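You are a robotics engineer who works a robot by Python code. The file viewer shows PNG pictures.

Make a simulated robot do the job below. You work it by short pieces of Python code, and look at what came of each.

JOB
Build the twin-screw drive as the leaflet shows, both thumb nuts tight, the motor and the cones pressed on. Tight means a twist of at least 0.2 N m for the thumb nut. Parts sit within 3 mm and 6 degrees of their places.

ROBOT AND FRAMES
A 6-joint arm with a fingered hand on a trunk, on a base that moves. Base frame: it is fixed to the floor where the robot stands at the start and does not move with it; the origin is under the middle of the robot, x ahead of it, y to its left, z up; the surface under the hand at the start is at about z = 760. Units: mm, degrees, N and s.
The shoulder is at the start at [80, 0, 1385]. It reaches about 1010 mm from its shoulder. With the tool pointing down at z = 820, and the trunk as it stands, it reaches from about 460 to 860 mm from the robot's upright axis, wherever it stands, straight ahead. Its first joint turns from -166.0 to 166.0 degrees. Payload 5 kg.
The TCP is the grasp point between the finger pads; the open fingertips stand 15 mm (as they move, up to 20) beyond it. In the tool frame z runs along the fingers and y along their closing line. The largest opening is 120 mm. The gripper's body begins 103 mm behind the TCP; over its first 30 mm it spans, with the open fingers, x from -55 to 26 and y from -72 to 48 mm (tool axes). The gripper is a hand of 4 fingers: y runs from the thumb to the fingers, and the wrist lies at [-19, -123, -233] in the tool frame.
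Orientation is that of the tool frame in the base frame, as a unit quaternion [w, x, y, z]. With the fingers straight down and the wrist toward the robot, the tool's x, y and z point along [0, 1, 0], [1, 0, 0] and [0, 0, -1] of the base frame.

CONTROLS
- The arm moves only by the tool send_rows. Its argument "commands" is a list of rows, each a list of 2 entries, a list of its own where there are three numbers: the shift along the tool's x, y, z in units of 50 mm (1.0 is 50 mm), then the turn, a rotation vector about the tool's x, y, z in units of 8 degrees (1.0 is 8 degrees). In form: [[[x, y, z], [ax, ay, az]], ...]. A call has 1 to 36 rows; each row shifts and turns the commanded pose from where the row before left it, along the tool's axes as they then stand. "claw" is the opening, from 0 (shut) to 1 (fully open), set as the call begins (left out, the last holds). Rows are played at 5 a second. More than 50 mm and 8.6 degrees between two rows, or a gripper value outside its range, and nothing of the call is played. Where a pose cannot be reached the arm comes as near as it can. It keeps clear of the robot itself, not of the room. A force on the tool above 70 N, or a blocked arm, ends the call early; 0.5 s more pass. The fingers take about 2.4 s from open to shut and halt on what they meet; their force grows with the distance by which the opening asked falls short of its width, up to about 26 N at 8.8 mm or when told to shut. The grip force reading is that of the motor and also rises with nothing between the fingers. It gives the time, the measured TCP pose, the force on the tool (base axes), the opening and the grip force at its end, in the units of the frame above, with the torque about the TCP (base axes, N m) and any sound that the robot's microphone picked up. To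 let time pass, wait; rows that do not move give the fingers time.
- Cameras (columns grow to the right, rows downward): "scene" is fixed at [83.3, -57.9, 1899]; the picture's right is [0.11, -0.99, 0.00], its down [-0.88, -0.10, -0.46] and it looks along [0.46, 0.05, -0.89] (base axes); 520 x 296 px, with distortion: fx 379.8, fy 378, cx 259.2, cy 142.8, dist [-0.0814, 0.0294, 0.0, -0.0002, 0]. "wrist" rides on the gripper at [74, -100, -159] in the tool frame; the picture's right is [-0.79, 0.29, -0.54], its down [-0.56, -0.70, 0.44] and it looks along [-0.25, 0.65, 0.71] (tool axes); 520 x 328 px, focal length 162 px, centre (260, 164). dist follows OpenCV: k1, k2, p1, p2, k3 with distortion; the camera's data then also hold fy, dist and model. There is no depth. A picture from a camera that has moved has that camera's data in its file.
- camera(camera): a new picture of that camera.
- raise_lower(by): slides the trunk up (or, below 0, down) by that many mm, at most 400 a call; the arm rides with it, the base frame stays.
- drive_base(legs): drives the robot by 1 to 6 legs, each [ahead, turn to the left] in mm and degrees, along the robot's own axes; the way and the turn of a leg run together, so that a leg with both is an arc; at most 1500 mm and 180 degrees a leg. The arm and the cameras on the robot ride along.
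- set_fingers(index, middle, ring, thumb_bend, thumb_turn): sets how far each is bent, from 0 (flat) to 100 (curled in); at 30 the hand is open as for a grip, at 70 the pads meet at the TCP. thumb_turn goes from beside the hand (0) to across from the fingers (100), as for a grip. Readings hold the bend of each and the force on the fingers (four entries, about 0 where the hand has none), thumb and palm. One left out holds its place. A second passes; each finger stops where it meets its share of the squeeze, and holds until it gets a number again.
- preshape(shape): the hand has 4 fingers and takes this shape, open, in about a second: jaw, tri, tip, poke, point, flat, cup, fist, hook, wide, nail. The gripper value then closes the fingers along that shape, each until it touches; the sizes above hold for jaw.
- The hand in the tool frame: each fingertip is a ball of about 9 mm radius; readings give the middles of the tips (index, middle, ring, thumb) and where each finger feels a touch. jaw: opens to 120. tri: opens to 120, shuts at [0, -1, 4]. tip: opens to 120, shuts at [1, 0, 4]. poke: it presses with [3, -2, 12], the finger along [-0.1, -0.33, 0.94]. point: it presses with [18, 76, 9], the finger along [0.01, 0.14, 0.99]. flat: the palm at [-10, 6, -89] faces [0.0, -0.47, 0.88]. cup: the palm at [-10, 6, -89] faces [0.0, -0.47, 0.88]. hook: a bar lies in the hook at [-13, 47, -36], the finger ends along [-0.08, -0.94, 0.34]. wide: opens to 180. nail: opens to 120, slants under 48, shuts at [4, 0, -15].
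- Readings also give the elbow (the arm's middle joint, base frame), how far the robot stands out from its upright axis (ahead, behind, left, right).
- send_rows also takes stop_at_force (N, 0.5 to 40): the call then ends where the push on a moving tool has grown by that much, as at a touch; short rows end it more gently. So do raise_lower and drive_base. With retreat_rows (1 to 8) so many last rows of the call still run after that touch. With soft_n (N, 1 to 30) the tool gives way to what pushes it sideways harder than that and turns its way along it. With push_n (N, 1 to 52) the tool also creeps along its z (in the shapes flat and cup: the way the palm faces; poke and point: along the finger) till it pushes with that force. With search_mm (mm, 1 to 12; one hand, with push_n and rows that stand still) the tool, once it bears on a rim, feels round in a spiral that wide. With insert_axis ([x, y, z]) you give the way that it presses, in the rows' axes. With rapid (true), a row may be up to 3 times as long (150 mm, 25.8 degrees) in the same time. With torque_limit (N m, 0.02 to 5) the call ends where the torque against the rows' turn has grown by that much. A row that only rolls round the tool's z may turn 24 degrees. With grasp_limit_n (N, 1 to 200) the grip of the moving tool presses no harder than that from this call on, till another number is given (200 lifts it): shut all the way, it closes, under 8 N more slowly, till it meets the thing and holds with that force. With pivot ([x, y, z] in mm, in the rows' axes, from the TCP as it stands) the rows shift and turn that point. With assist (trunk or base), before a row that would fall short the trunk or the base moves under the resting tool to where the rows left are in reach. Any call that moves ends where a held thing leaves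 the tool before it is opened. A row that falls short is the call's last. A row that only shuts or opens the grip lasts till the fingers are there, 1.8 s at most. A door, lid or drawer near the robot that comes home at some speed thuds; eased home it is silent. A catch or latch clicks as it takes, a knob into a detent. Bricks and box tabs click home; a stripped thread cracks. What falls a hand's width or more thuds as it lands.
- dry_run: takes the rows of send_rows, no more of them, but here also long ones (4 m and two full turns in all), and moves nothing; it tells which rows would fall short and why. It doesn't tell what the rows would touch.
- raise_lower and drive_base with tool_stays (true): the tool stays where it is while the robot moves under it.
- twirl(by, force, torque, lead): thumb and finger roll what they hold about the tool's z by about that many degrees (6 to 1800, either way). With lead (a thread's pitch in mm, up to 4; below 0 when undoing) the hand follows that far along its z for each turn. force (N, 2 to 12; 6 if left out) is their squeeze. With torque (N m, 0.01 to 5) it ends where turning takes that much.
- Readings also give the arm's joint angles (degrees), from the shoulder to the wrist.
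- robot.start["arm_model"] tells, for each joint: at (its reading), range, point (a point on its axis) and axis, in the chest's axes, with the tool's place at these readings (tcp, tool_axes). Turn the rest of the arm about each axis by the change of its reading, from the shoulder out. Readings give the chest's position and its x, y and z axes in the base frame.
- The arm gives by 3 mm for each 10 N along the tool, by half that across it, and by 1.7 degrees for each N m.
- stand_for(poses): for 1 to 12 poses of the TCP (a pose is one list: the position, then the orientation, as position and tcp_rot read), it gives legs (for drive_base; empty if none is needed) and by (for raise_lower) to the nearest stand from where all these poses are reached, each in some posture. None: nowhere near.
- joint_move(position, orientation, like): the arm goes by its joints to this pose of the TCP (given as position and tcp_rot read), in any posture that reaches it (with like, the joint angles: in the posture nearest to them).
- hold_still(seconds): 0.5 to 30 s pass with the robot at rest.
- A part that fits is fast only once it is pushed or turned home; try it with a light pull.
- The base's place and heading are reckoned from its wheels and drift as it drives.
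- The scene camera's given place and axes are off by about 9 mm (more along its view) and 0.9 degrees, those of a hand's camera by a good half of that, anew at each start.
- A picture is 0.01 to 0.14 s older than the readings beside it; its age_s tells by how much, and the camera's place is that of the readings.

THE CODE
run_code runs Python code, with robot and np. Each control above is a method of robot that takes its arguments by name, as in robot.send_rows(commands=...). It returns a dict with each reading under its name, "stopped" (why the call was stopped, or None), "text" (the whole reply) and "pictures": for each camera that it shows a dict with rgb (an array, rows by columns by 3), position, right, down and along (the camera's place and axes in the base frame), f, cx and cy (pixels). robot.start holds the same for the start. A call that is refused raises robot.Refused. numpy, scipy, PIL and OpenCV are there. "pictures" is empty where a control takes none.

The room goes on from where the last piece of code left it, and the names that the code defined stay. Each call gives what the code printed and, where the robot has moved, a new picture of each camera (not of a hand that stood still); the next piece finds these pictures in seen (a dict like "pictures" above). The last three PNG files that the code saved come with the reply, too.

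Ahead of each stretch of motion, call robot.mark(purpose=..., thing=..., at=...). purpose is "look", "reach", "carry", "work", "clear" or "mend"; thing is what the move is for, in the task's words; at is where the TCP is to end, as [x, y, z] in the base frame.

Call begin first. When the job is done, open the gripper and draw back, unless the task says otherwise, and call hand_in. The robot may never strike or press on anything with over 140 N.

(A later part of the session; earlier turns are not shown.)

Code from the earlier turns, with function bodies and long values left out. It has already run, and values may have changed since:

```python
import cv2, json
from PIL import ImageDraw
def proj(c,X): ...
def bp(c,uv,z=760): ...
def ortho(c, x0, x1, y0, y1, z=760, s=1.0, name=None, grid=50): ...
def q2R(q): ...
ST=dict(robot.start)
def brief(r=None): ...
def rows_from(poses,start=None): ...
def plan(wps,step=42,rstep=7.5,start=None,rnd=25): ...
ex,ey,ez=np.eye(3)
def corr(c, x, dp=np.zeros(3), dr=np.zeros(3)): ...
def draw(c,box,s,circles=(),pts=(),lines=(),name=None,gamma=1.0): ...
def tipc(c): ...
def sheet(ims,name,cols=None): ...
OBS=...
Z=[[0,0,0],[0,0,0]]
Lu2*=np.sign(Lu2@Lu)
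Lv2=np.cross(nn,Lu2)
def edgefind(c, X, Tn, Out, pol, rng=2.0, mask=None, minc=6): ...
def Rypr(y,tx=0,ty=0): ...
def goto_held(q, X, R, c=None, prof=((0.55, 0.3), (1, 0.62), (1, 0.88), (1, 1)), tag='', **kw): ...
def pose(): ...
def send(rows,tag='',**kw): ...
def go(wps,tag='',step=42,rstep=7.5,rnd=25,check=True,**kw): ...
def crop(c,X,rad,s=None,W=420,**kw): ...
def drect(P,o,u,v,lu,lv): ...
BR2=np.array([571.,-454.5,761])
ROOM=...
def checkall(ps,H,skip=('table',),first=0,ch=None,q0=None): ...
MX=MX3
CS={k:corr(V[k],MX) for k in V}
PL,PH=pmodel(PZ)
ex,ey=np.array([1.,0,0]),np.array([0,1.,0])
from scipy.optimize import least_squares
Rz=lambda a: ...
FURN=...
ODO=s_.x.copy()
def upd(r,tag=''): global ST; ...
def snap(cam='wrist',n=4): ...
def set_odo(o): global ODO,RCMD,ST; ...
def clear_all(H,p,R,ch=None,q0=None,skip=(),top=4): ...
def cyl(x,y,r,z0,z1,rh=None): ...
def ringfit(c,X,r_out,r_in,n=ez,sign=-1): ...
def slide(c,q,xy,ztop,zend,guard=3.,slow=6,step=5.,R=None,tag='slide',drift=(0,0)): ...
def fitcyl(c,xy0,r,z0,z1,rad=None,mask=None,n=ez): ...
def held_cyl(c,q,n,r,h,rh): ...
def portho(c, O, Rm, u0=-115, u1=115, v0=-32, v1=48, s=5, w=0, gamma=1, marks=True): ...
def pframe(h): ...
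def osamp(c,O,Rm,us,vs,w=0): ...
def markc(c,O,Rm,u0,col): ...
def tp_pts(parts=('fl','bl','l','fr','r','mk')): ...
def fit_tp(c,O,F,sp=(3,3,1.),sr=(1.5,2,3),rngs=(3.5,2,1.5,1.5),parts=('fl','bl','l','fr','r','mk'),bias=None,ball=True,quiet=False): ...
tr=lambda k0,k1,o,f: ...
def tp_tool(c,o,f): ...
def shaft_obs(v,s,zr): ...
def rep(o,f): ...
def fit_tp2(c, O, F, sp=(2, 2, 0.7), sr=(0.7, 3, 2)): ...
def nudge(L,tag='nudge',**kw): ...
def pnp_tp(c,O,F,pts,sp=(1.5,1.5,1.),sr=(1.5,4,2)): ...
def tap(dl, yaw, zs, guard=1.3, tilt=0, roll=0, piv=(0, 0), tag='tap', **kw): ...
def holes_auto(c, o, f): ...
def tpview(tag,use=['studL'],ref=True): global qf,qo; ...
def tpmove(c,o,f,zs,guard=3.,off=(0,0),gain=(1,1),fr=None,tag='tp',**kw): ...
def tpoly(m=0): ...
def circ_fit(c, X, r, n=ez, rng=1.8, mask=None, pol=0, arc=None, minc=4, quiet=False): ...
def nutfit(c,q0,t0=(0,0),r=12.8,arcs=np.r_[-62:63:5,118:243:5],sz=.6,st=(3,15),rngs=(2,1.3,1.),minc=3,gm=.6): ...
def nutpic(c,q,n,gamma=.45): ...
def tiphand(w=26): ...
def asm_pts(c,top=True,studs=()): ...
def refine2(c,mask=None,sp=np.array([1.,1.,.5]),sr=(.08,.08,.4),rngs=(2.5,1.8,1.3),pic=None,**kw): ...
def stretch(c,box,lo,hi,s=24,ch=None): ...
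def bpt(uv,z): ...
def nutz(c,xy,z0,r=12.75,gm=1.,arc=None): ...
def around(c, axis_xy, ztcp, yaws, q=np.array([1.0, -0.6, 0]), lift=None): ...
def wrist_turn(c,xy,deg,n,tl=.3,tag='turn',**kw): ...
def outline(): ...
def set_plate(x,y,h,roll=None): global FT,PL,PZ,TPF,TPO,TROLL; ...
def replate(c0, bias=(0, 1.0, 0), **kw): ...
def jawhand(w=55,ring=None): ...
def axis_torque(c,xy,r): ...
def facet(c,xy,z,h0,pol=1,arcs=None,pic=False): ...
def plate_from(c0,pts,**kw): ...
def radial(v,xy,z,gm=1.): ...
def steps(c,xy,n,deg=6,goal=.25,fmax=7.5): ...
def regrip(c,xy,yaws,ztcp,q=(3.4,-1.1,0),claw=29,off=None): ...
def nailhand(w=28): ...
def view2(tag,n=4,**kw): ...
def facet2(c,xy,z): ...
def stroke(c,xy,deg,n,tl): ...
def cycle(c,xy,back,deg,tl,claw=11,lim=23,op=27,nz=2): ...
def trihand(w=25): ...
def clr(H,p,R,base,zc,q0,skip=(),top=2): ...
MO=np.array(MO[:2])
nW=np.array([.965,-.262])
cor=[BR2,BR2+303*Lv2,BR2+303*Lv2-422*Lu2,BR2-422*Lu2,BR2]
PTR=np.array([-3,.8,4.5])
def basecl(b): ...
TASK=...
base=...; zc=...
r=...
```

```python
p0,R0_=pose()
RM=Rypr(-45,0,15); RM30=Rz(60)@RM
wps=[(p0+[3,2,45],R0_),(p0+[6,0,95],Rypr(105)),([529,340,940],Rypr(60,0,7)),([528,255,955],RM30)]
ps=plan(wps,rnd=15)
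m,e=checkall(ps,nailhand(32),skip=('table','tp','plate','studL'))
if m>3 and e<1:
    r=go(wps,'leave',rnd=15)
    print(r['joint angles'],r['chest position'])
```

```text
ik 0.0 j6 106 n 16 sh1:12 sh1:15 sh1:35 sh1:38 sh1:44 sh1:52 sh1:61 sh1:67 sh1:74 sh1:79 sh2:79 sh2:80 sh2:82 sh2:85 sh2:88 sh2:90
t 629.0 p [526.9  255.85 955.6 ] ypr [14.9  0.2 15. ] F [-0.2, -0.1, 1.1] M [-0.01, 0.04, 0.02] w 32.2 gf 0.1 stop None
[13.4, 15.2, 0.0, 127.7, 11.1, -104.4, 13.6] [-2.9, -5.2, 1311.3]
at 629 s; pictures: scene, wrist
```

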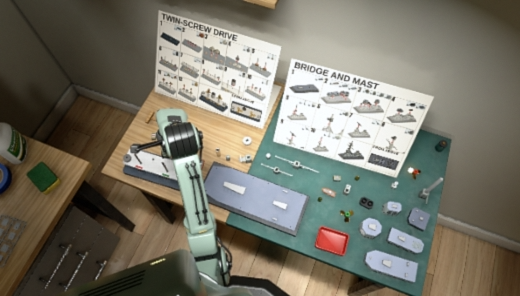

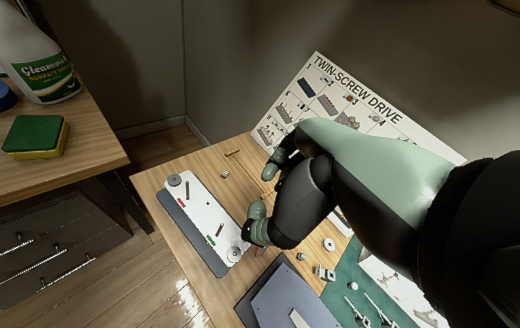

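```python
c=view2('Y1'); 
p0,R0_=pose(); b0=np.array(ST['robot x, y, heading'],float); H=trihand(120); out=[]
for h,a in [(-k,0) for k in range(0,61,10)]+[(-60,45),(-60,90)]:
    M=Rz(h); o=np.r_[b0[:2],0]; t=a*np.array([np.cos(np.radians(b0[2]+h)),np.sin(np.radians(b0[2]+h)),0])
    out.append(clr(H,o+M@(p0-o)+t,M@R0_,(*(o+t)[:2],b0[2]+h),1311,ST['joint angles'],(),1)[0][0])
print(out)
if min(o[0] for o in out)>20:
    robot.mark(purpose='reach',thing='motor',at=[697,-607,786])
    r=upd(robot.preshape(shape='tri'),'tri'); brief(r); print(r['fingertips'],r['bend'])
    r=upd(robot.drive_base(legs=[[0,-60],[90,0]]),'drive'); brief(r); print(r['robot x, y, heading'],r['chest position'],r['joint angles'])
    RCMD=q2R(ST['tcp_rot'])
```

```text
refine2 [-0.77  0.04  0.94  0.02  0.04  0.06] 173 med px 0.17 sd [0.28 0.33 0.5 ]
[(82.5, 'sh2'), (131.1, 'sh2'), (137.8, 'ridge'), (105.4, 'leaf2'), (99.1, 'leaf2'), (107.1, 'leaf2'), (132.3, 'mast'), (94.6, 'leaf2'), (56.8, 'leaf2')]
t 629.9 p [526.7  255.65 955.7 ] ypr [15.   0.2 15. ] F [-0.3, -0.5, -0.1] M [0.0, -0.01, -0.03] w 114.8 gf 0.0 stop None
[[10.6, 67.4, 4.3], [-12.2, 61.0, 5.6], [-32.8, -7.5, -65.1], [1.1, -68.4, 3.5]] [30.0, 35.0, 95.0, 31.0, 97.0]
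t 634.2 p [ 580.75 -355.25  956.6 ] ypr [-42.7   0.1  15. ] F [-0.9, -0.1, -0.1] M [0.01, -0.02, -0.01] w 113.5 gf 0.0 stop None
[np.float64(78.4), np.float64(-48.2), np.float64(-27.4)] [78.1, -44.5, 1311.2] [13.5, 15.2, 0.0, 127.8, 11.2, -104.5, 13.5]
at 634 s; pictures: scene, wrist
```

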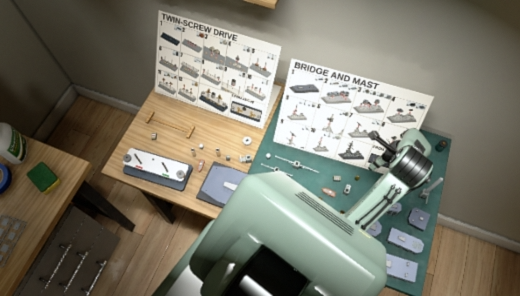

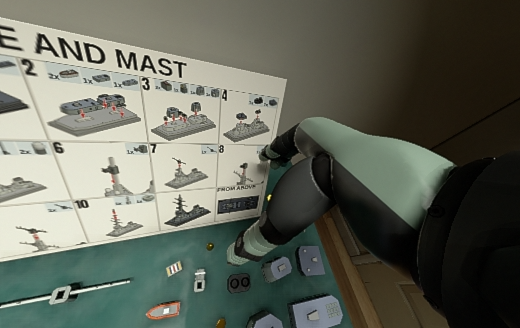

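```python
c=corr(snap(n=4),MX); CS['Y2']=c
L=[]
for k,cc in CS.items():
    if 'dist' in cc or k=='Y2': continue
    u=proj(cc,np.array([[553,-326,770],[478,-345,778],[495,-238,770]]))
    if ((u[:,0]>0)&(u[:,0]<520)&(u[:,1]>0)&(u[:,1]<328)).all(): L.append((round(np.linalg.norm(cc['position']-c['position'])),k,u[0].round().tolist()))
print(sorted(L)[:8])
k0=sorted(L)[0][1]
A=ortho(c,400,640,-560,-120,z=770,s=2.4,grid=20); B=ortho(CS[k0],400,640,-560,-120,z=770,s=2.4,grid=20); sheet([A,B],'a.png',1)
draw(c,(0,0,520,328),2.5,name='b.png',lines=[cor],circles=[((553,-326,760),7),((478,-345,778),8),((471,-364,778),8),((469.8,-207.5,760),7),((595.7,-515.8,770),27)])
```

```text
[(174, 'V4', [209.0, 197.0]), (188, 'V1', [214.0, 188.0]), (216, 'V3', [222.0, 184.0]), (217, 'V2', [223.0, 185.0]), (224, 'H', [241.0, 133.0]), (242, 'W0', [262.0, 247.0]), (257, 'L3', [263.0, 128.0]), (266, 'K', [333.0, 243.0])]
at 637 s; pictures: a.png, b.png
```

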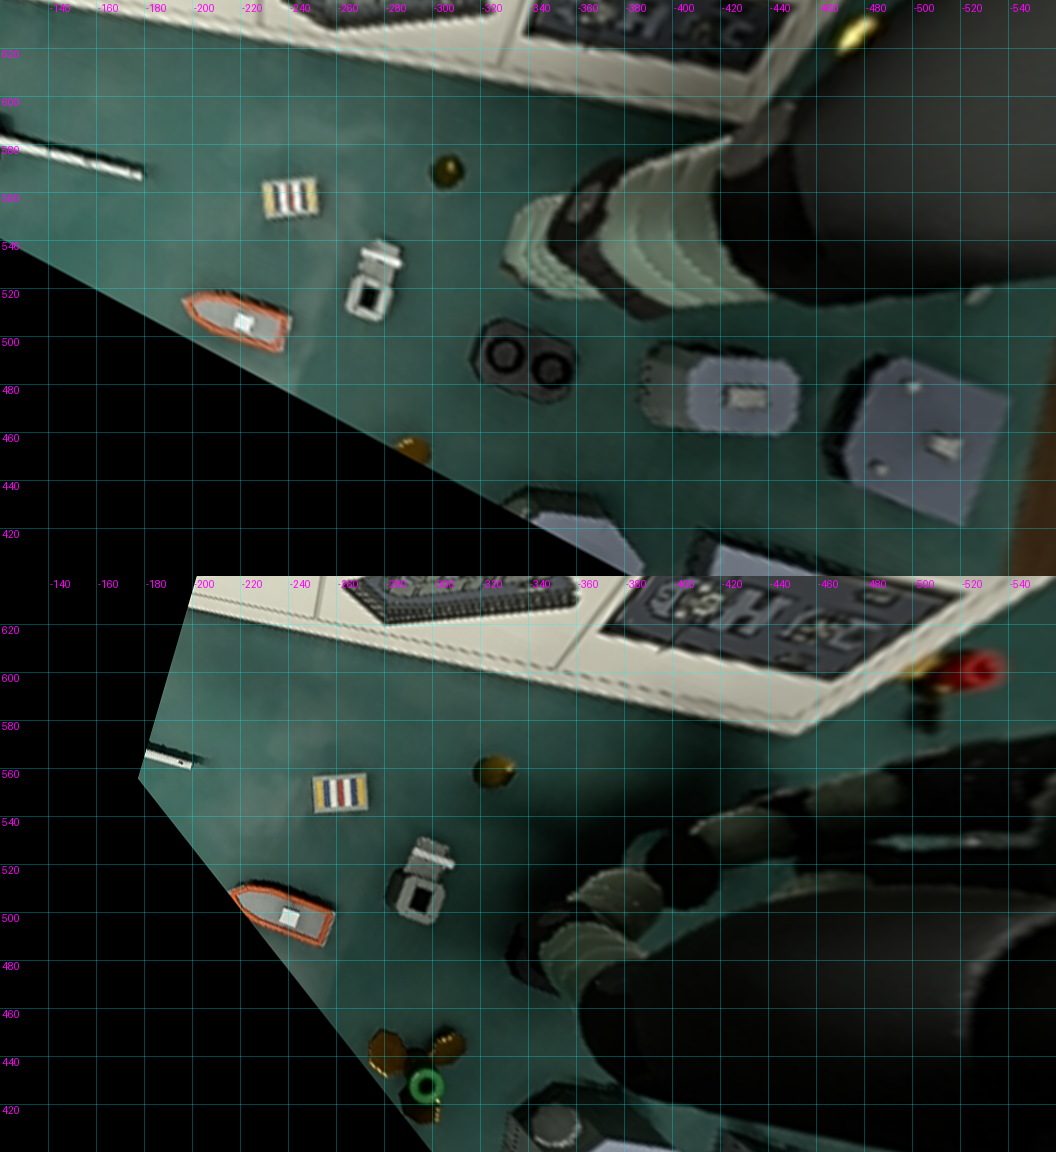

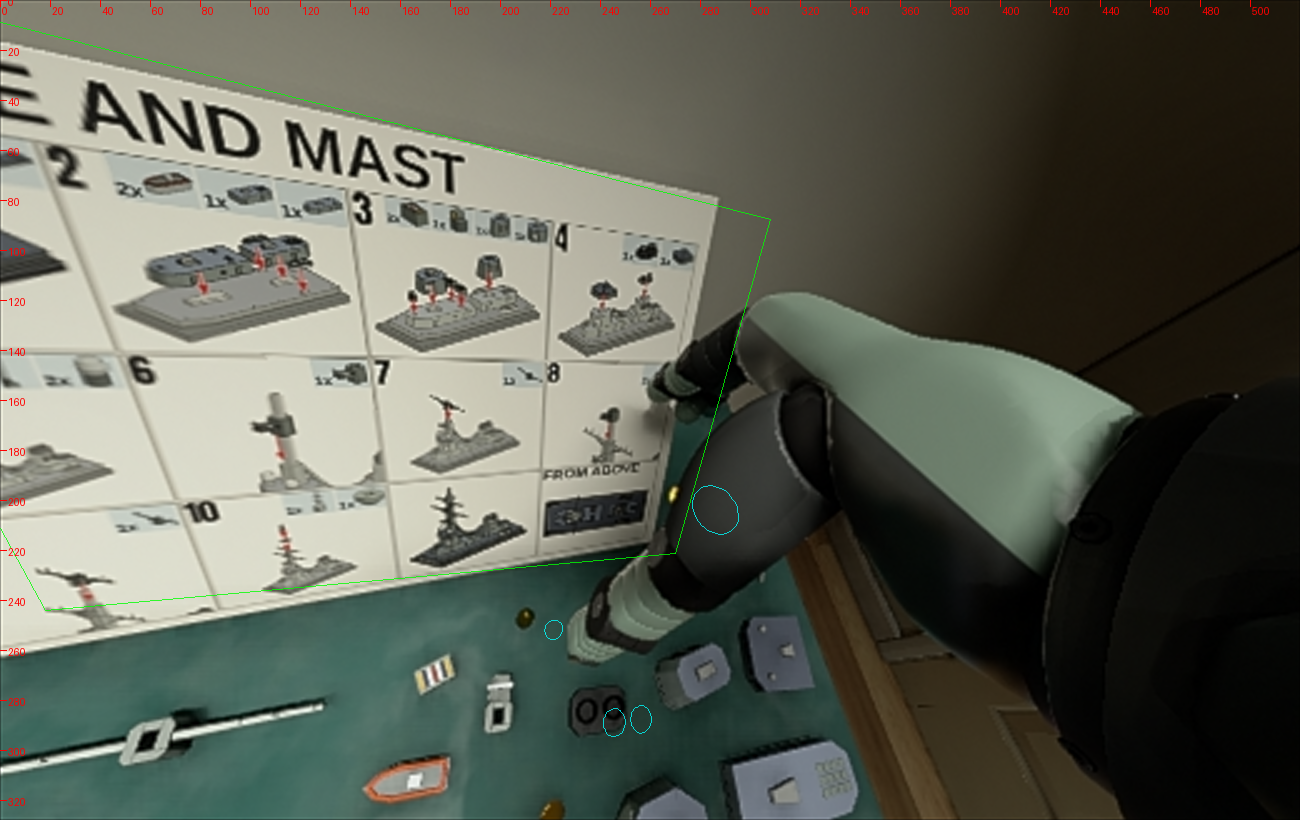

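```python
o2w=lambda p:np.array([640-p[1]/2.4,-120-p[0]/2.4,770.])
ref=CS['V4']
pairs=[((290,198),(340,217),776),((369,297),(422,325),783),((244,322),(289,341),774),((447,171),(494,196),769),((143,175),(190,189),781)]
P_=[bp(c,proj(c,o2w(a)),z) for a,b,z in pairs]; Q_=[bp(ref,proj(ref,o2w(b)),z) for a,b,z in pairs]
for a,X in (((504,355),(478,-345,778)),((551,370),(471,-364,778))): P_.append(bp(c,proj(c,o2w(a)),X[2])); Q_.append(np.array(X,float))
P_,Q_=np.array(P_),np.array(Q_); print((Q_-P_).round(1), Q_.round(1))
cb=np.r_[ST['robot x, y, heading'][:2],0]
def f(x): return np.r_[((P_-cb)@Rz(x[2]).T+cb+[x[0],x[1],0]-Q_)[:,:2].ravel(),x[0]/6,x[1]/6]
x=least_squares(f,[0,0,0]).x; print(x,f(x).round(1))
dO=x
Onew=np.r_[(Rz(x[2])@(np.r_[ODO[:2],0]-cb)+cb)[:2]+x[:2],ODO[2]+x[2]]; print(Onew)
set_odo(Onew); RCMD=q2R(ST['tcp_rot']); brief(); print(ST['robot x, y, heading'])
c=corr(snap(n=4),MX); CS['Y2']=c
draw(c,(0,0,520,328),2.5,name='b.png',lines=[cor],circles=[((553,-326,760),7),((478,-345,778),8),((471,-364,778),8),((469.8,-207.5,760),7),((595.7,-515.8,770),27),((579,-126,784),5)])
```

```text
[[ -7.7 -19.8   0. ]
 [ -9.5 -18.8   0. ]
 [ -7.2 -18.3   0. ]
 [-10.4 -19.9   0. ]
 [ -5.7 -19.4   0. ]
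 [-14.7 -16.5   0. ]
 [-15.6 -16.4   0. ]] [[ 549.3 -261.   776. ]
 [ 506.9 -292.1  783. ]
 [ 498.8 -240.4  774. ]
 [ 558.4 -326.3  769. ]
 [ 560.  -201.5  781. ]
 [ 478.  -345.   778. ]
 [ 471.  -364.   778. ]]
[ 2.05737226  4.55386111 -2.97543319] [-1.  -0.2 -0.7  0.9 -0.3  0.9 -1.6 -0.6  0.2 -1.1  1.7 -0.1  1.6  0.1
  0.3  0.8]
[ 5.15221147  7.59714813 -2.17394453]
t 634.2 p [ 566.19 -376.36  956.6 ] ypr [-45.7   0.1  15. ] F [-0.9, -0.1, -0.1] M [0.01, -0.02, -0.01] w 113.5 gf 0.0 stop None
[np.float64(80.5), np.float64(-43.6), np.float64(-30.37)]
at 639 s; pictures: b.png
```

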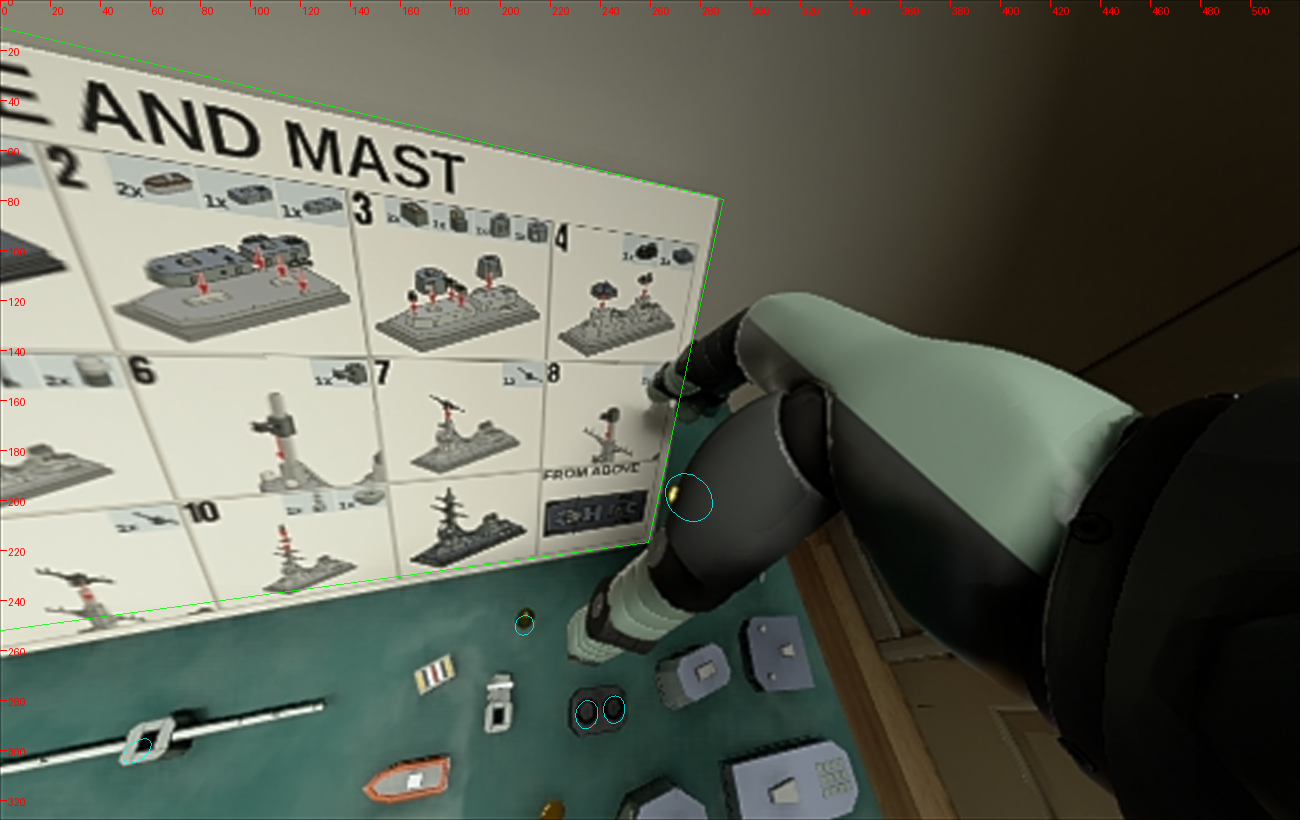

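```python
n3=np.r_[nW,0]; l3=np.array([.262,.965,0])
pg=np.r_[MO,781]-RM@PTR; hovM=pg+[0,0,45]-18*n3-3*l3
wps=[([590,-520,950],RM),([645,-590,905],RM),(hovM,RM)]
ps=plan(wps,rnd=40)
print(pg,hovM)
for w in (50,100): m,e=checkall(ps,trihand(w),skip=('table',))
print(clear_all(trihand(50),pg,RM,skip=('table','motor')))
print(robot.dry_run(commands=rows_from(ps+[(pg,RM)]))['text'])
```

```text
[ 699.75979552 -607.10883363  786.12312335] [ 681.60379552 -605.28783363  831.12312335]
ik 0.0 j6 104 n 10 leaf2:71 leaf2:57 leaf2:47 leaf2:55 mast:52 mast:55 wall:67 wall:47 motor:27 motor:16
ik 0.0 j6 104 n 10 leaf2:53 leaf2:38 leaf2:38 leaf2:59 mast:47 mast:44 wall:51 wall:31 wall:17 wall:11
([(8.4, 'wall'), (19.6, 'leaf2'), (47.8, 'mast'), (57.8, 'red')], array([ 20.20872763,  41.92866925,   0.        ,  49.84443142,
        18.52537812, -56.31573933,  -5.92927452]), np.float64(3.339891781093872e-13))
every row is in reach
fingertips at the last pose, as now bent (base frame): [[776.0, -627.0, 784.0], [761.0, -643.0, 777.0], [679.0, -619.0, 839.0], [667.0, -541.0, 783.0]]
at 641 s; pictures: scene, wrist
```

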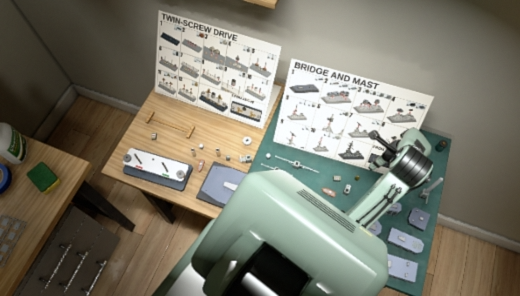

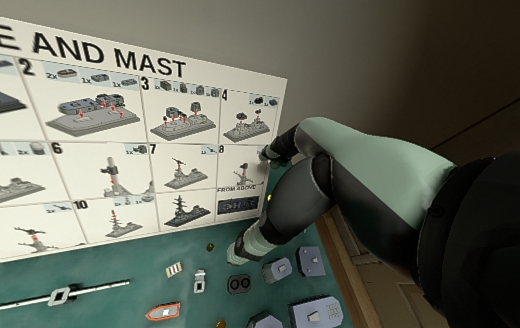

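```python
r=go(wps,'to motor',rnd=40,claw=48/120,grasp_limit_n=15); print(r['fingertips'],r['bend'],r['joint angles'])
c=corr(snap(n=4),MX); CS['Y3']=c
crop(c,np.r_[MO,785],45,W=900,gamma=.6,circles=[(np.r_[MO,760],14),(np.r_[MO,799],14)]+tipc(c),name='a.png')
```

```text
t 645.5 p [ 683.84 -606.59  830.1 ] ypr [-45.    0.1  15. ] F [-0.8, 0.0, 0.5] M [0.0, 0.02, 0.0] w 48.0 gf 0.1 stop None
[[10.6, 33.0, 4.9], [-12.2, 33.4, 5.1], [-32.8, -7.5, -65.1], [-0.4, -34.0, 2.8]] [54.0, 54.0, 95.0, 54.0, 100.0] [21.2, 39.5, 0.0, 62.0, 17.4, -66.0, -3.7]
at 646 s; pictures: scene, wrist, a.png
```

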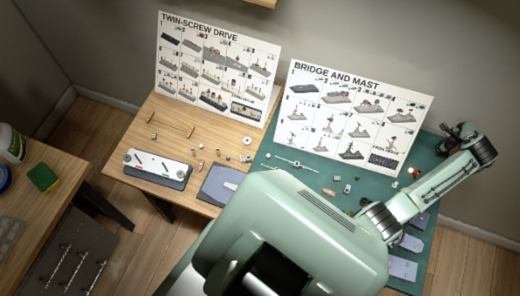

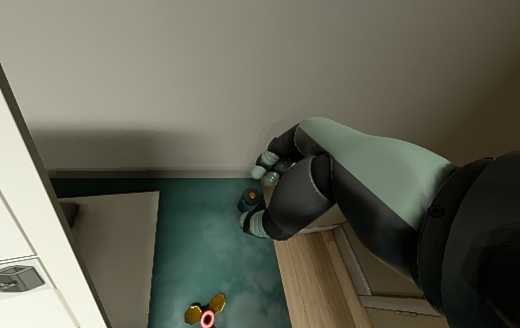

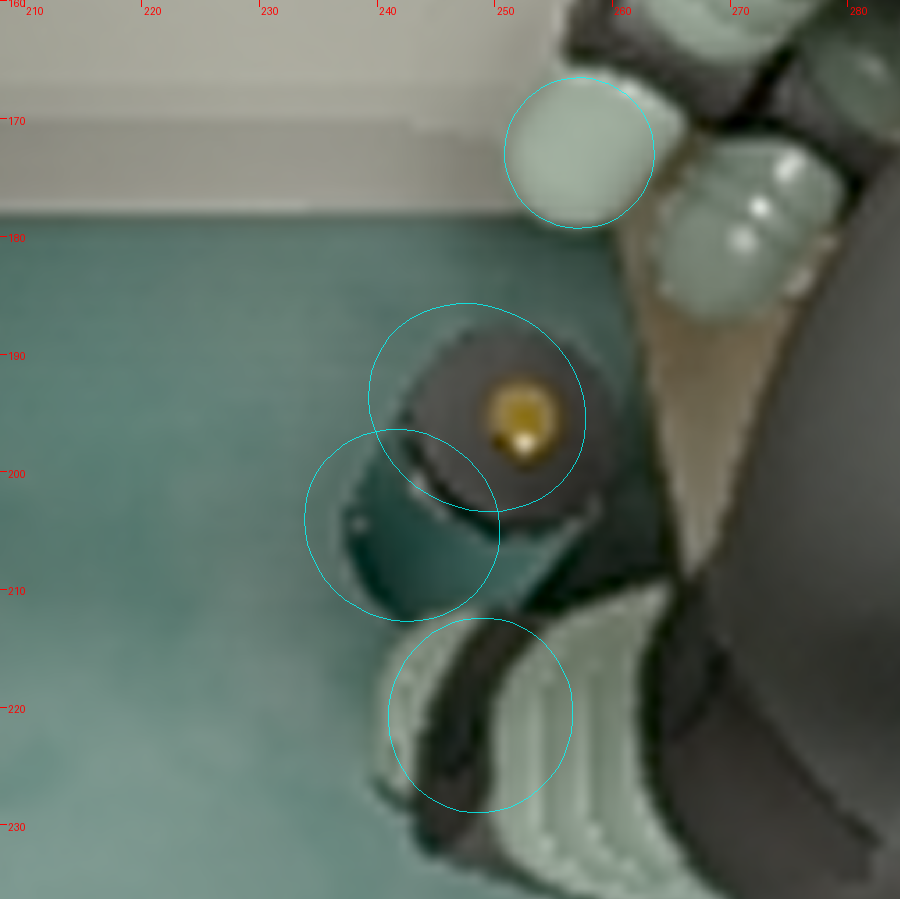

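```python
def cyl_edges(c,B,n,r,h,rcap=None,top=True,bot=True,sides=True,srng=(2,-5)):
    n=n/np.linalg.norm(n); v=c['position']-B; a=v-n*(v@n); D=np.linalg.norm(a); a/=D; b=np.cross(n,a); rcap=rcap or r
    X=[];T=[];O=[];K=[]
    al=np.arccos(r/D)
    if top:
        for t in np.radians(np.arange(0,360,10.)):
            e=np.cos(t)*a+np.sin(t)*b
            if np.cos(t)<np.cos(al): X.append(B+h*n+rcap*e); T.append(np.cross(n,e)); O.append(e); K.append(0)
    if bot:
        for t in np.radians(np.arange(0,360,10.)):
            e=np.cos(t)*a+np.sin(t)*b
            if np.cos(t)>np.cos(al): X.append(B+r*e); T.append(np.cross(n,e)); O.append(e); K.append(1)
    if sides:
        for s_ in (1,-1):
            e=np.cos(al)*a+s_*np.sin(al)*b
            for z in np.arange(srng[0],h+srng[1],2.5): X.append(B+z*n+r*e); T.append(n); O.append(e); K.append(2)
    return np.array(X),np.array(T),np.array(O),np.array(K)
Xt=bp(c,(251.4,196.0),799); Xb=bp(c,(245.6,204.8),760); print(Xt,Xb, bp(c,(252.4,195.6),801))
for h in (797,799,801): print(h,bp(c,(251.4,196.0),h))
sheet([draw(c,(228,180,270,222),20,gamma=.6),draw(c,(228,180,270,222),20,gamma=.6,circles=[(np.r_[Xt[:2],760],14),(Xt,14),(Xt+[0,0,2],4.5)])],'a.png')
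```

```text
[ 695.27773434 -611.62526328  799.        ] [ 696.42752278 -613.85646751  760.        ] [ 694.73151366 -612.38818288  801.        ]
797 [ 695.89860095 -612.58025021  797.        ]
799 [ 695.27773434 -611.62526328  799.        ]
801 [ 694.65686773 -610.67027636  801.        ]
at 646 s; pictures: a.png
```

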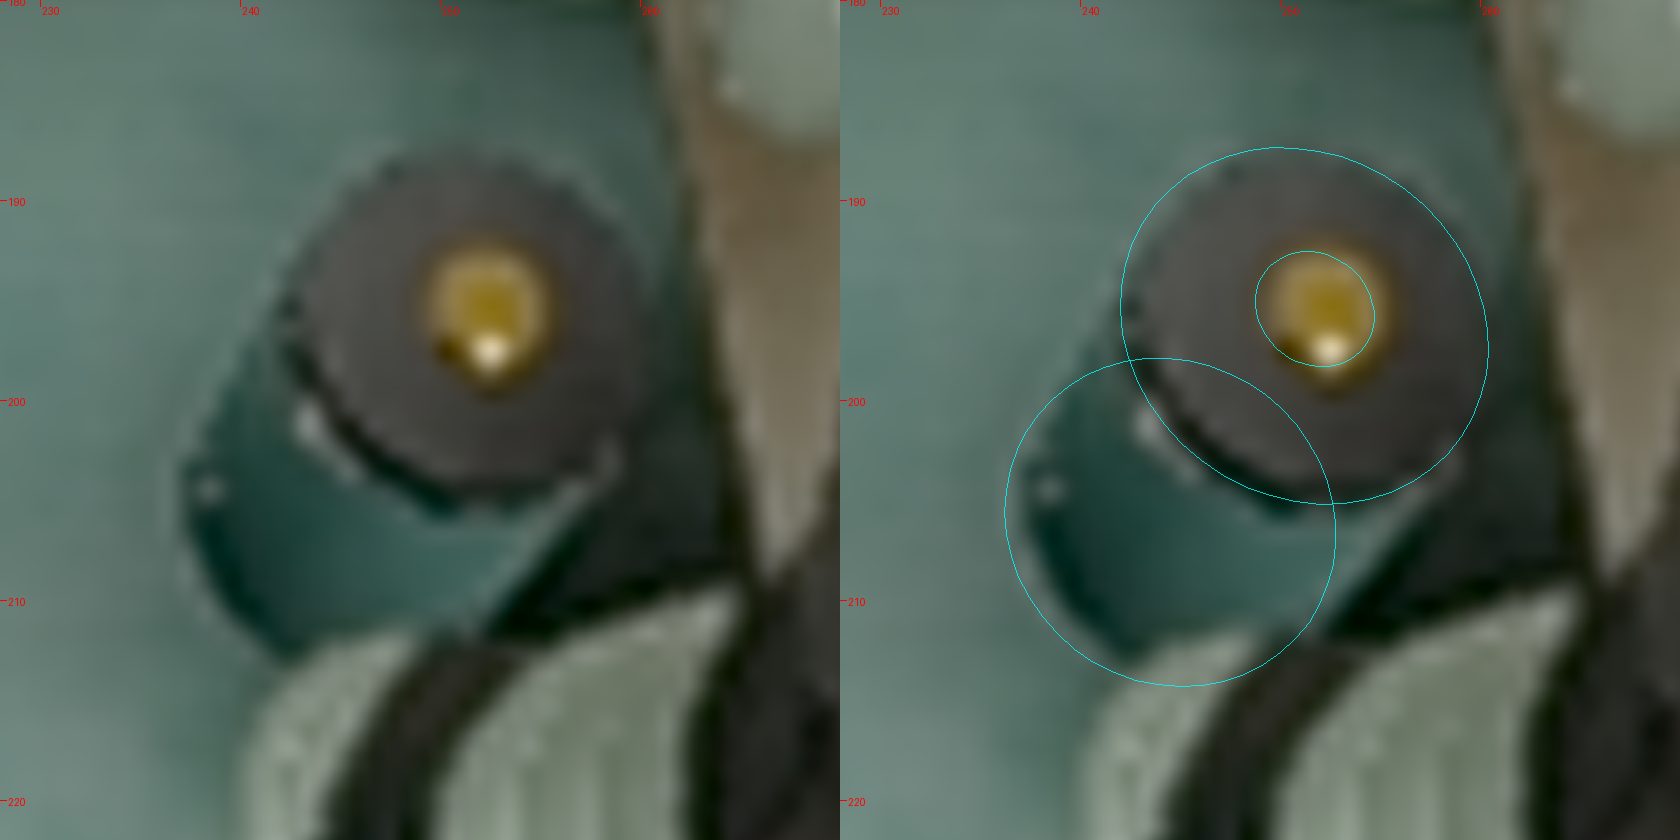

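```python
msk=np.zeros((328,520),np.uint8); cv2.fillPoly(msk,[np.array([(241,213),(252,210),(266,206),(266,240),(236,240)])],1)
x=np.array([695.8,-612.7,13.4,38.,13.2])
for rng in (1.8,1.3,1.):
    X,T,O,K=cyl_edges(c,np.r_[x[:2],760],ez,x[2],x[3],x[4]); u,n,ok=edgefind(c,X,T,O,0,rng=rng,mask=msk,minc=5)
    def f(x):
        X2=X+np.r_[x[:2]-x0[:2],0]+O*np.where(K==0,x[4]-x0[4],x[2]-x0[2])[:,None]+np.outer(K==0,ez)*(x[3]-x0[3])
        return ((proj(c,X2)-u)*n).sum(1)[ok]
    x0=x.copy(); s_=least_squares(f,x,loss='cauchy',f_scale=.3); x=s_.x; print(x.round(2),ok.sum(),np.median(abs(s_.fun)).round(2),[int((ok&(K==k)).sum()) for k in range(3)])
I=draw(c,(228,180,270,222),20,gamma=.6,circles=[(np.r_[x[:2],760],x[2]),(np.r_[x[:2],760+x[3]],x[4])]); d=ImageDraw.Draw(I)
for a in u[ok]: xx,yy=(a-[228,180])*20; d.ellipse([xx-2,yy-2,xx+2,yy+2],fill=(255,0,0))
I.save('a.png'); print(c['tcp'],pose()[0])
for uv in ((100,178.3),(200,178.3),(240,178.2)): print(bp(c,uv,760)[:2]@nW)
```

```text
[ 695.43 -613.5    14.09   37.08   13.86] 49 0.08 [14, 10, 25]
[ 695.39 -613.55   14.16   37.16   13.85] 49 0.09 [15, 10, 24]
[ 695.42 -613.63   14.18   36.78   14.01] 47 0.08 [14, 9, 24]
[ 683.90683138 -606.32919672  829.63160326] [ 683.84 -606.59  830.1 ]
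887.2769433896915
884.7057383697
883.5452997424801
at 646 s; pictures: a.png
```

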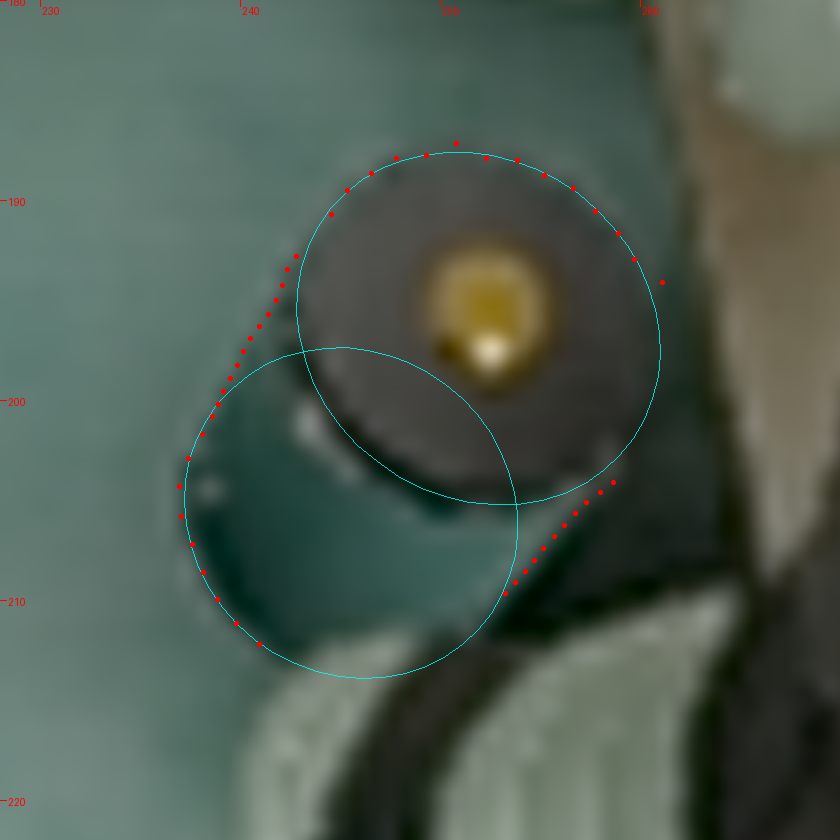

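```python
MO=x[:2].copy(); OBS['motor']=(*MO,14.1,800); PTR=np.array([-.8,.9,4.3])
pm,Rm=pose(); pg=np.r_[MO,781]-RM@PTR; d=pg-c['tcp']; print(d)
print(clear_all(trihand(42),pg,RM,skip=('table','motor'))[0])
r=goto_held(PTR,np.r_[MO,781],Rm,c,prof=((.55,.15),(1,.38),(1,.65),(1,.88),(1,1)),tag='down',claw=42/120,stop_at_force=5); print(r['fingertips'],r['finger forces'])
c=corr(snap(n=4),MX); CS['Y4']=c
crop(c,np.r_[MO,785],40,W=800,gamma=.6,circles=[(np.r_[MO,760],14.1),(np.r_[MO,797],14)]+[(c['tcp']+c['Rt']@t,9,'v') for t in c['tips'][[0,1,3]]],name='a.png')
print(c['Rt'].T@(np.r_[MO,781]-c['tcp']))
```

```text
[ 10.63533612  -6.90307057 -44.27106697]
[(13.5, 'wall'), (27.3, 'leaf2'), (47.0, 'mast'), (61.3, 'red')]
t 648.0 p [ 692.39 -613.32  786.9 ] ypr [-45.   -0.2  14.8] F [-0.3, 0.5, 0.0] M [0.02, -0.03, -0.01] w 42.7 gf 0.0 stop None
[[11.8, 29.0, 5.4], [-12.1, 29.9, 4.1], [-32.8, -7.5, -65.1], [-0.1, -30.8, 3.1]] [0.1, 0.0, 0.0, 0.0, 0.0, 0.0]
[0.12209302 2.13893209 5.33171196]
at 648 s; pictures: scene, wrist, a.png
```

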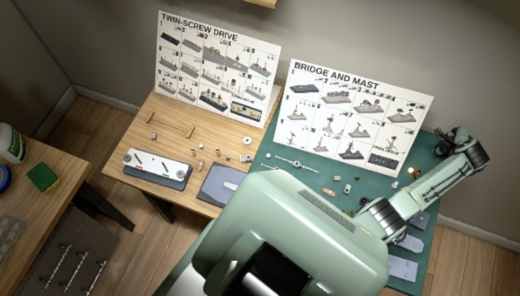

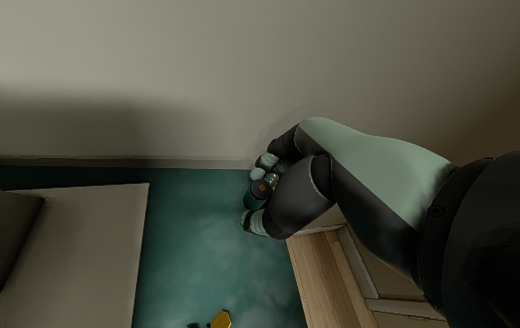

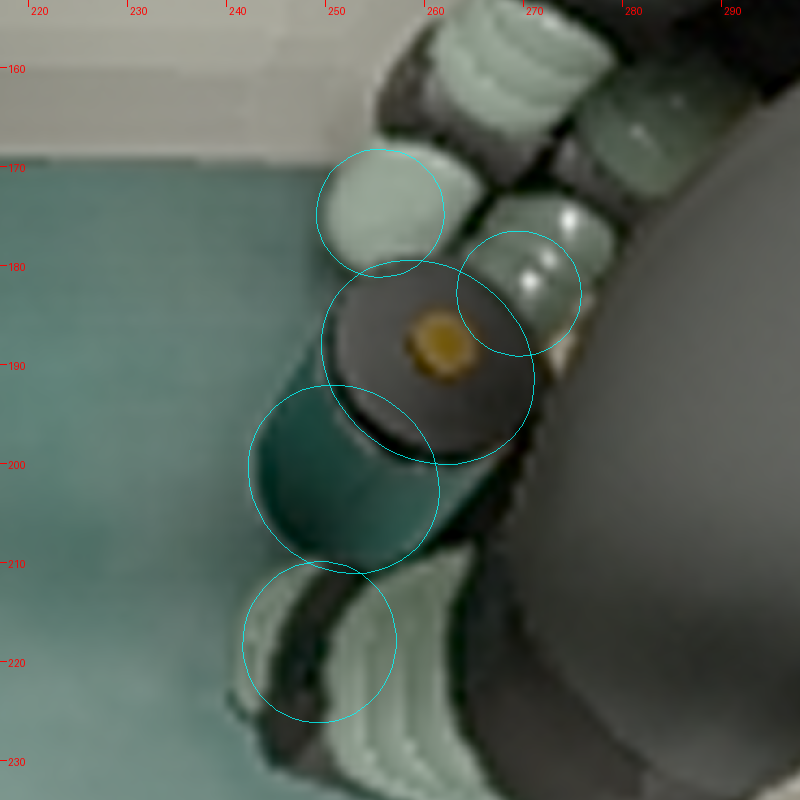

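```python
r=send([[[.4/50,1.0/50,.6/50],[0,0,0]],Z,Z,Z,Z],'grip motor',claw=17/120,grasp_limit_n=16); print(r['fingertips'],r['finger forces'],r.get('touch'))
c=corr(snap(n=4),MX); CS['Y5']=c
crop(c,np.r_[MO,785],40,W=800,gamma=.6,circles=[(np.r_[MO,760],14.1),(np.r_[MO,797],14)]+[(c['tcp']+c['Rt']@t,9,'v') for t in c['tips'][[0,1,3]]],name='a.png')
print(c['Rt'].T@(np.r_[MO,781]-c['tcp']))
```

```text
t 649.5 p [ 694.17 -614.09  784.8 ] ypr [-45.   -0.1  14.8] F [-0.3, 0.8, 0.3] M [-0.04, -0.01, -0.01] w 22.3 gf 16.1 stop None
[[11.0, 19.8, 5.3], [-11.5, 19.3, 3.7], [-32.9, -8.1, -71.9], [0.2, -19.9, 2.9]] [7.0, 7.0, 0.0, 0.0, 13.0, 0.1] [[8.3, 13.3, 4.0], [-8.3, 13.2, 4.8], None, [1.5, -11.6, 3.7]]
[-0.3115124   0.22347148  3.58306354]
at 649 s; pictures: scene, wrist, a.png
```

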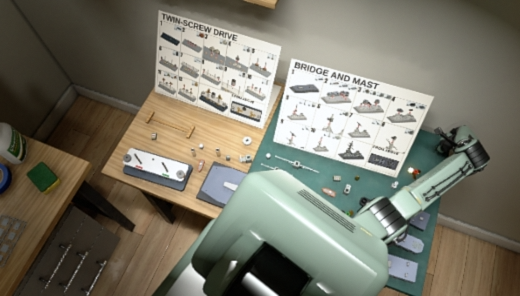

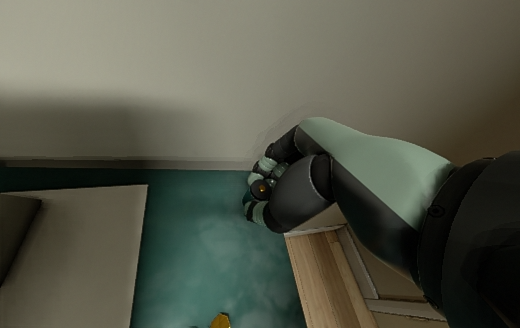

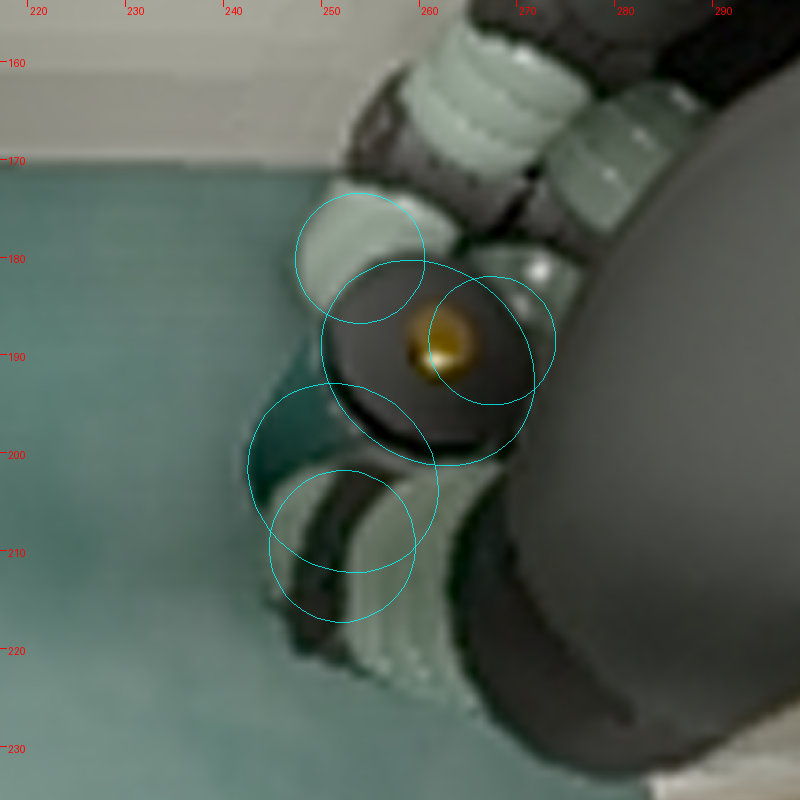

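```python
QM=c['Rt'].T@(np.r_[MO,760]-c['tcp']); NM=c['Rt'].T@ez; print(QM,NM)
RM0=pose()[1]
for yaw in (-15,0,10,20,30,40,50,60,70,80,90):
    R=Rz(yaw+45)@RM0; p=np.r_[PL['pin'],805]-R@QM
    cl,q,e=clear_all(trihand(38),p,R,q0=[-75,10,0,110,0,-80,20],skip=('pinions','table','motor','tp','plate'),top=2); print(yaw,cl,q.round(),round(e,1))
```

```text
[-5.71047996  0.22432702 23.87628672] [ 0.25709369 -0.00004074 -0.96634396]
-15 [(7.3, 'sh2'), (18.5, 'sh1')] [-87.  12.   0. 107. -30. -92.  68.] 0.0
0 [(16.7, 'sh2'), (26.0, 'sh1')] [-82.   9.   0. 110. -20. -85.  52.] 0.0
10 [(20.0, 'sh2'), (30.7, 'sh1')] [-79.   9.   0. 111. -12. -82.  41.] 0.0
20 [(11.2, 'sh2'), (32.9, 'sh1')] [-75.   9.   0. 111.  -4. -80.  29.] 0.0
30 [(3.4, 'sh2'), (28.3, 'sh1')] [-72.  10.   0. 110.   5. -80.  17.] 0.0
40 [(-1.5, 'sh2'), (23.5, 'sh1')] [-69.  11.   0. 108.  13. -82.   6.] 0.0
50 [(-0.5, 'sh2'), (18.6, 'sh1')] [-66.  13.   0. 105.  20. -84.  -5.] 0.0
60 [(5.1, 'sh2'), (13.5, 'sh1')] [-64.  16.   0. 101.  27. -87. -15.] 0.0
70 [(8.5, 'sh1'), (12.8, 'sh2')] [-63.  19.   0.  96.  32. -91. -25.] 0.0
80 [(4.0, 'sh1'), (19.8, 'sh2')] [-62.  22.   0.  91.  36. -95. -34.] 0.0
90 [(-0.3, 'sh1'), (27.1, 'sh2')] [-62.  26.   0.  86.  39. -99. -43.] 0.0
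at 649 s; pictures: none, as the robot has not moved
```

```python
RP=Rz(6+45)@RM0
Hm=np.r_[trihand(23),[np.r_[QM+NM*z,14] for z in (10,18,26)],[np.r_[QM+np.cos(a)*12*np.cross(NM,ey)+np.sin(a)*12*ey+2*NM,2.5] for a in np.arange(8)*np.pi/4]]
p0=pose()[0]; hov=np.r_[PL['pin'],846]-RP@QM
wps=[(p0+[-3,1,25],RM0),(p0+[-20,7,70],RM0),([640,-588,910],RM0),([580,-515,960],RM0),([530,-380,965],Rz(5)@RM0),([520,0,950],Rz(27)@RM0),([545,270,935],RP),(hov+[2,-3,45],RP),(hov,RP)]
ps=plan(wps,rnd=25); OBS.pop('motor',None)
m,e=checkall(ps,Hm,skip=('table',))
print(robot.dry_run(commands=rows_from(ps)[:36])['text'], len(ps))
```

```text
ik 22.3 j6 112 n 29 wall:21 wall:35 wall:56 mast:73 mast:58 mast:52 mast:52 mast:69 mast:93 tray:102 tray:103 tray:108 tray:116 tray:128 tray:133 tray:136 deck:135 deck:131 ridge:126 ridge:121 ridge:117 ridge:118 sh2:111 sh2:77 sh2:53 sh2:42 sh1:36 sh1:24 sh1:23
would fall short: row 15, 16, 17, 18, 19 (row 15: joint 3 at its end (1 is at the shoulder); short by 32.0 mm and 2.0 degrees; another posture of the arm reaches the last pose; with assist the robot looks for a place from which the rows are in reach)
fingertips at the last pose, as now bent (base frame): [[531.0, 354.0, 871.0], [534.0, 333.0, 866.0], [513.0, 289.0, 934.0], [494.0, 338.0, 870.0]] 29
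at 649 s; pictures: scene, wrist
```

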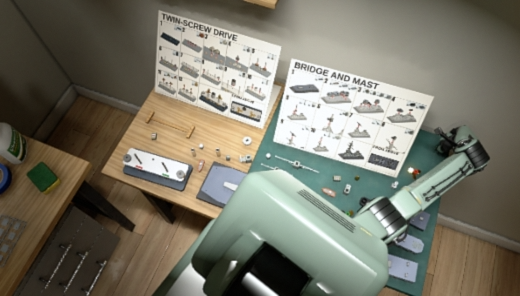

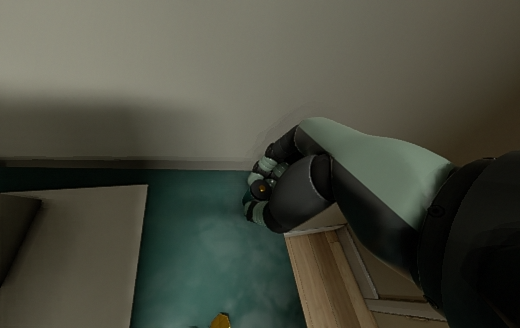

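```python
s=CS['S_V19']; BL2=bp(s,(273,141.3),761); print(BL2,np.linalg.norm(BL2-BR2))
Lu3=(BR2-BL2)/np.linalg.norm(BR2-BL2); n2_=np.array([-Lu3[1],Lu3[0],0]); Lv3=n2_*np.hypot(*Lv2[:2])+ez*Lv2[2]; print(Lu3,Lv3,BR2+303*Lv3)
ROOM['leaf2']=lambda P:np.minimum(drect(P,BR2,-Lu3,Lv3,422,303),drect(P,BR2,-Lu2,Lv2,422,303))
wps=[(p0+[-3,1,25],RM0),(p0+[-20,7,70],RM0),([640,-588,910],RM0),([585,-515,955],RM0),([560,-380,950],Rz(5)@RM0),([600,-130,925],Rz(22)@RM0),([600,100,920],Rz(40)@RM0),([555,280,925],RP),(hov+[2,-3,40],RP),(hov,RP)]
ps=plan(wps,rnd=25)
m,e=checkall(ps,Hm,skip=('table',))
d=robot.dry_run(commands=rows_from(ps)[:36])['text']; print(d, len(ps))
if 'every row is in reach' in d and m>15:
    robot.mark(purpose='carry',thing='motor',at=(np.r_[PL['pin'],805]-RP@QM).round(0).tolist())
    r=go(wps,'carry motor',check=False); print(r['finger forces'],r.get('touch'),r['joint angles'])
    c=corr(snap(n=4),MX); CS['Y6']=c
    draw(c,(150,90,350,270),5,name='a.png',gamma=.7,lines=outline(),circles=[(np.r_[PL['pin'],811],2),(c['tcp']+c['Rt']@QM,14.1,c['Rt']@NM),(c['tcp']+c['Rt']@(QM+37*NM),14,c['Rt']@NM)])
```

```text
[661.55988261 -43.43790184 761.        ] 420.9193995041885
[-0.2151478 -0.9765815  0.       ] [ 0.48383903 -0.10659315  0.86864129] [ 717.60322579 -486.79772576 1024.19831135]
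ik 0.0 j6 105 n 29 wall:21 wall:35 wall:55 mast:73 mast:59 mast:54 mast:58 leaf2:65 leaf2:78 leaf2:86 leaf2:87 leaf2:87 leaf2:87 leaf2:87 leaf2:88 leaf2:89 leaf2:95 leaf2:101 brack:103 brack:100 sl2:99 sl2:92 sl2:96 sh2:88 sh2:58 sh2:43 sh1:39 sh1:24 sh1:23
every row is in reach
fingertips at the last pose, as now bent (base frame): [[531.0, 354.0, 871.0], [534.0, 333.0, 866.0], [513.0, 289.0, 934.0], [494.0, 338.0, 870.0]] 29
t 655.8 p [531.74 329.55 872.7 ] ypr [ 5.9 -0.2 14.9] F [-0.5, 0.1, -0.2] M [0.0, 0.03, -0.03] w 20.7 gf 11.3 stop None
[6.9, 6.8, 0.0, 0.0, 10.2, 0.0] [[9.4, 12.5, 4.0], [-7.2, 14.5, 6.2], None, [1.2, -11.7, 2.9]] [-80.5, 11.7, 0.0, 115.1, -15.8, -89.9, 44.0]
at 656 s; pictures: scene, wrist, a.png
```

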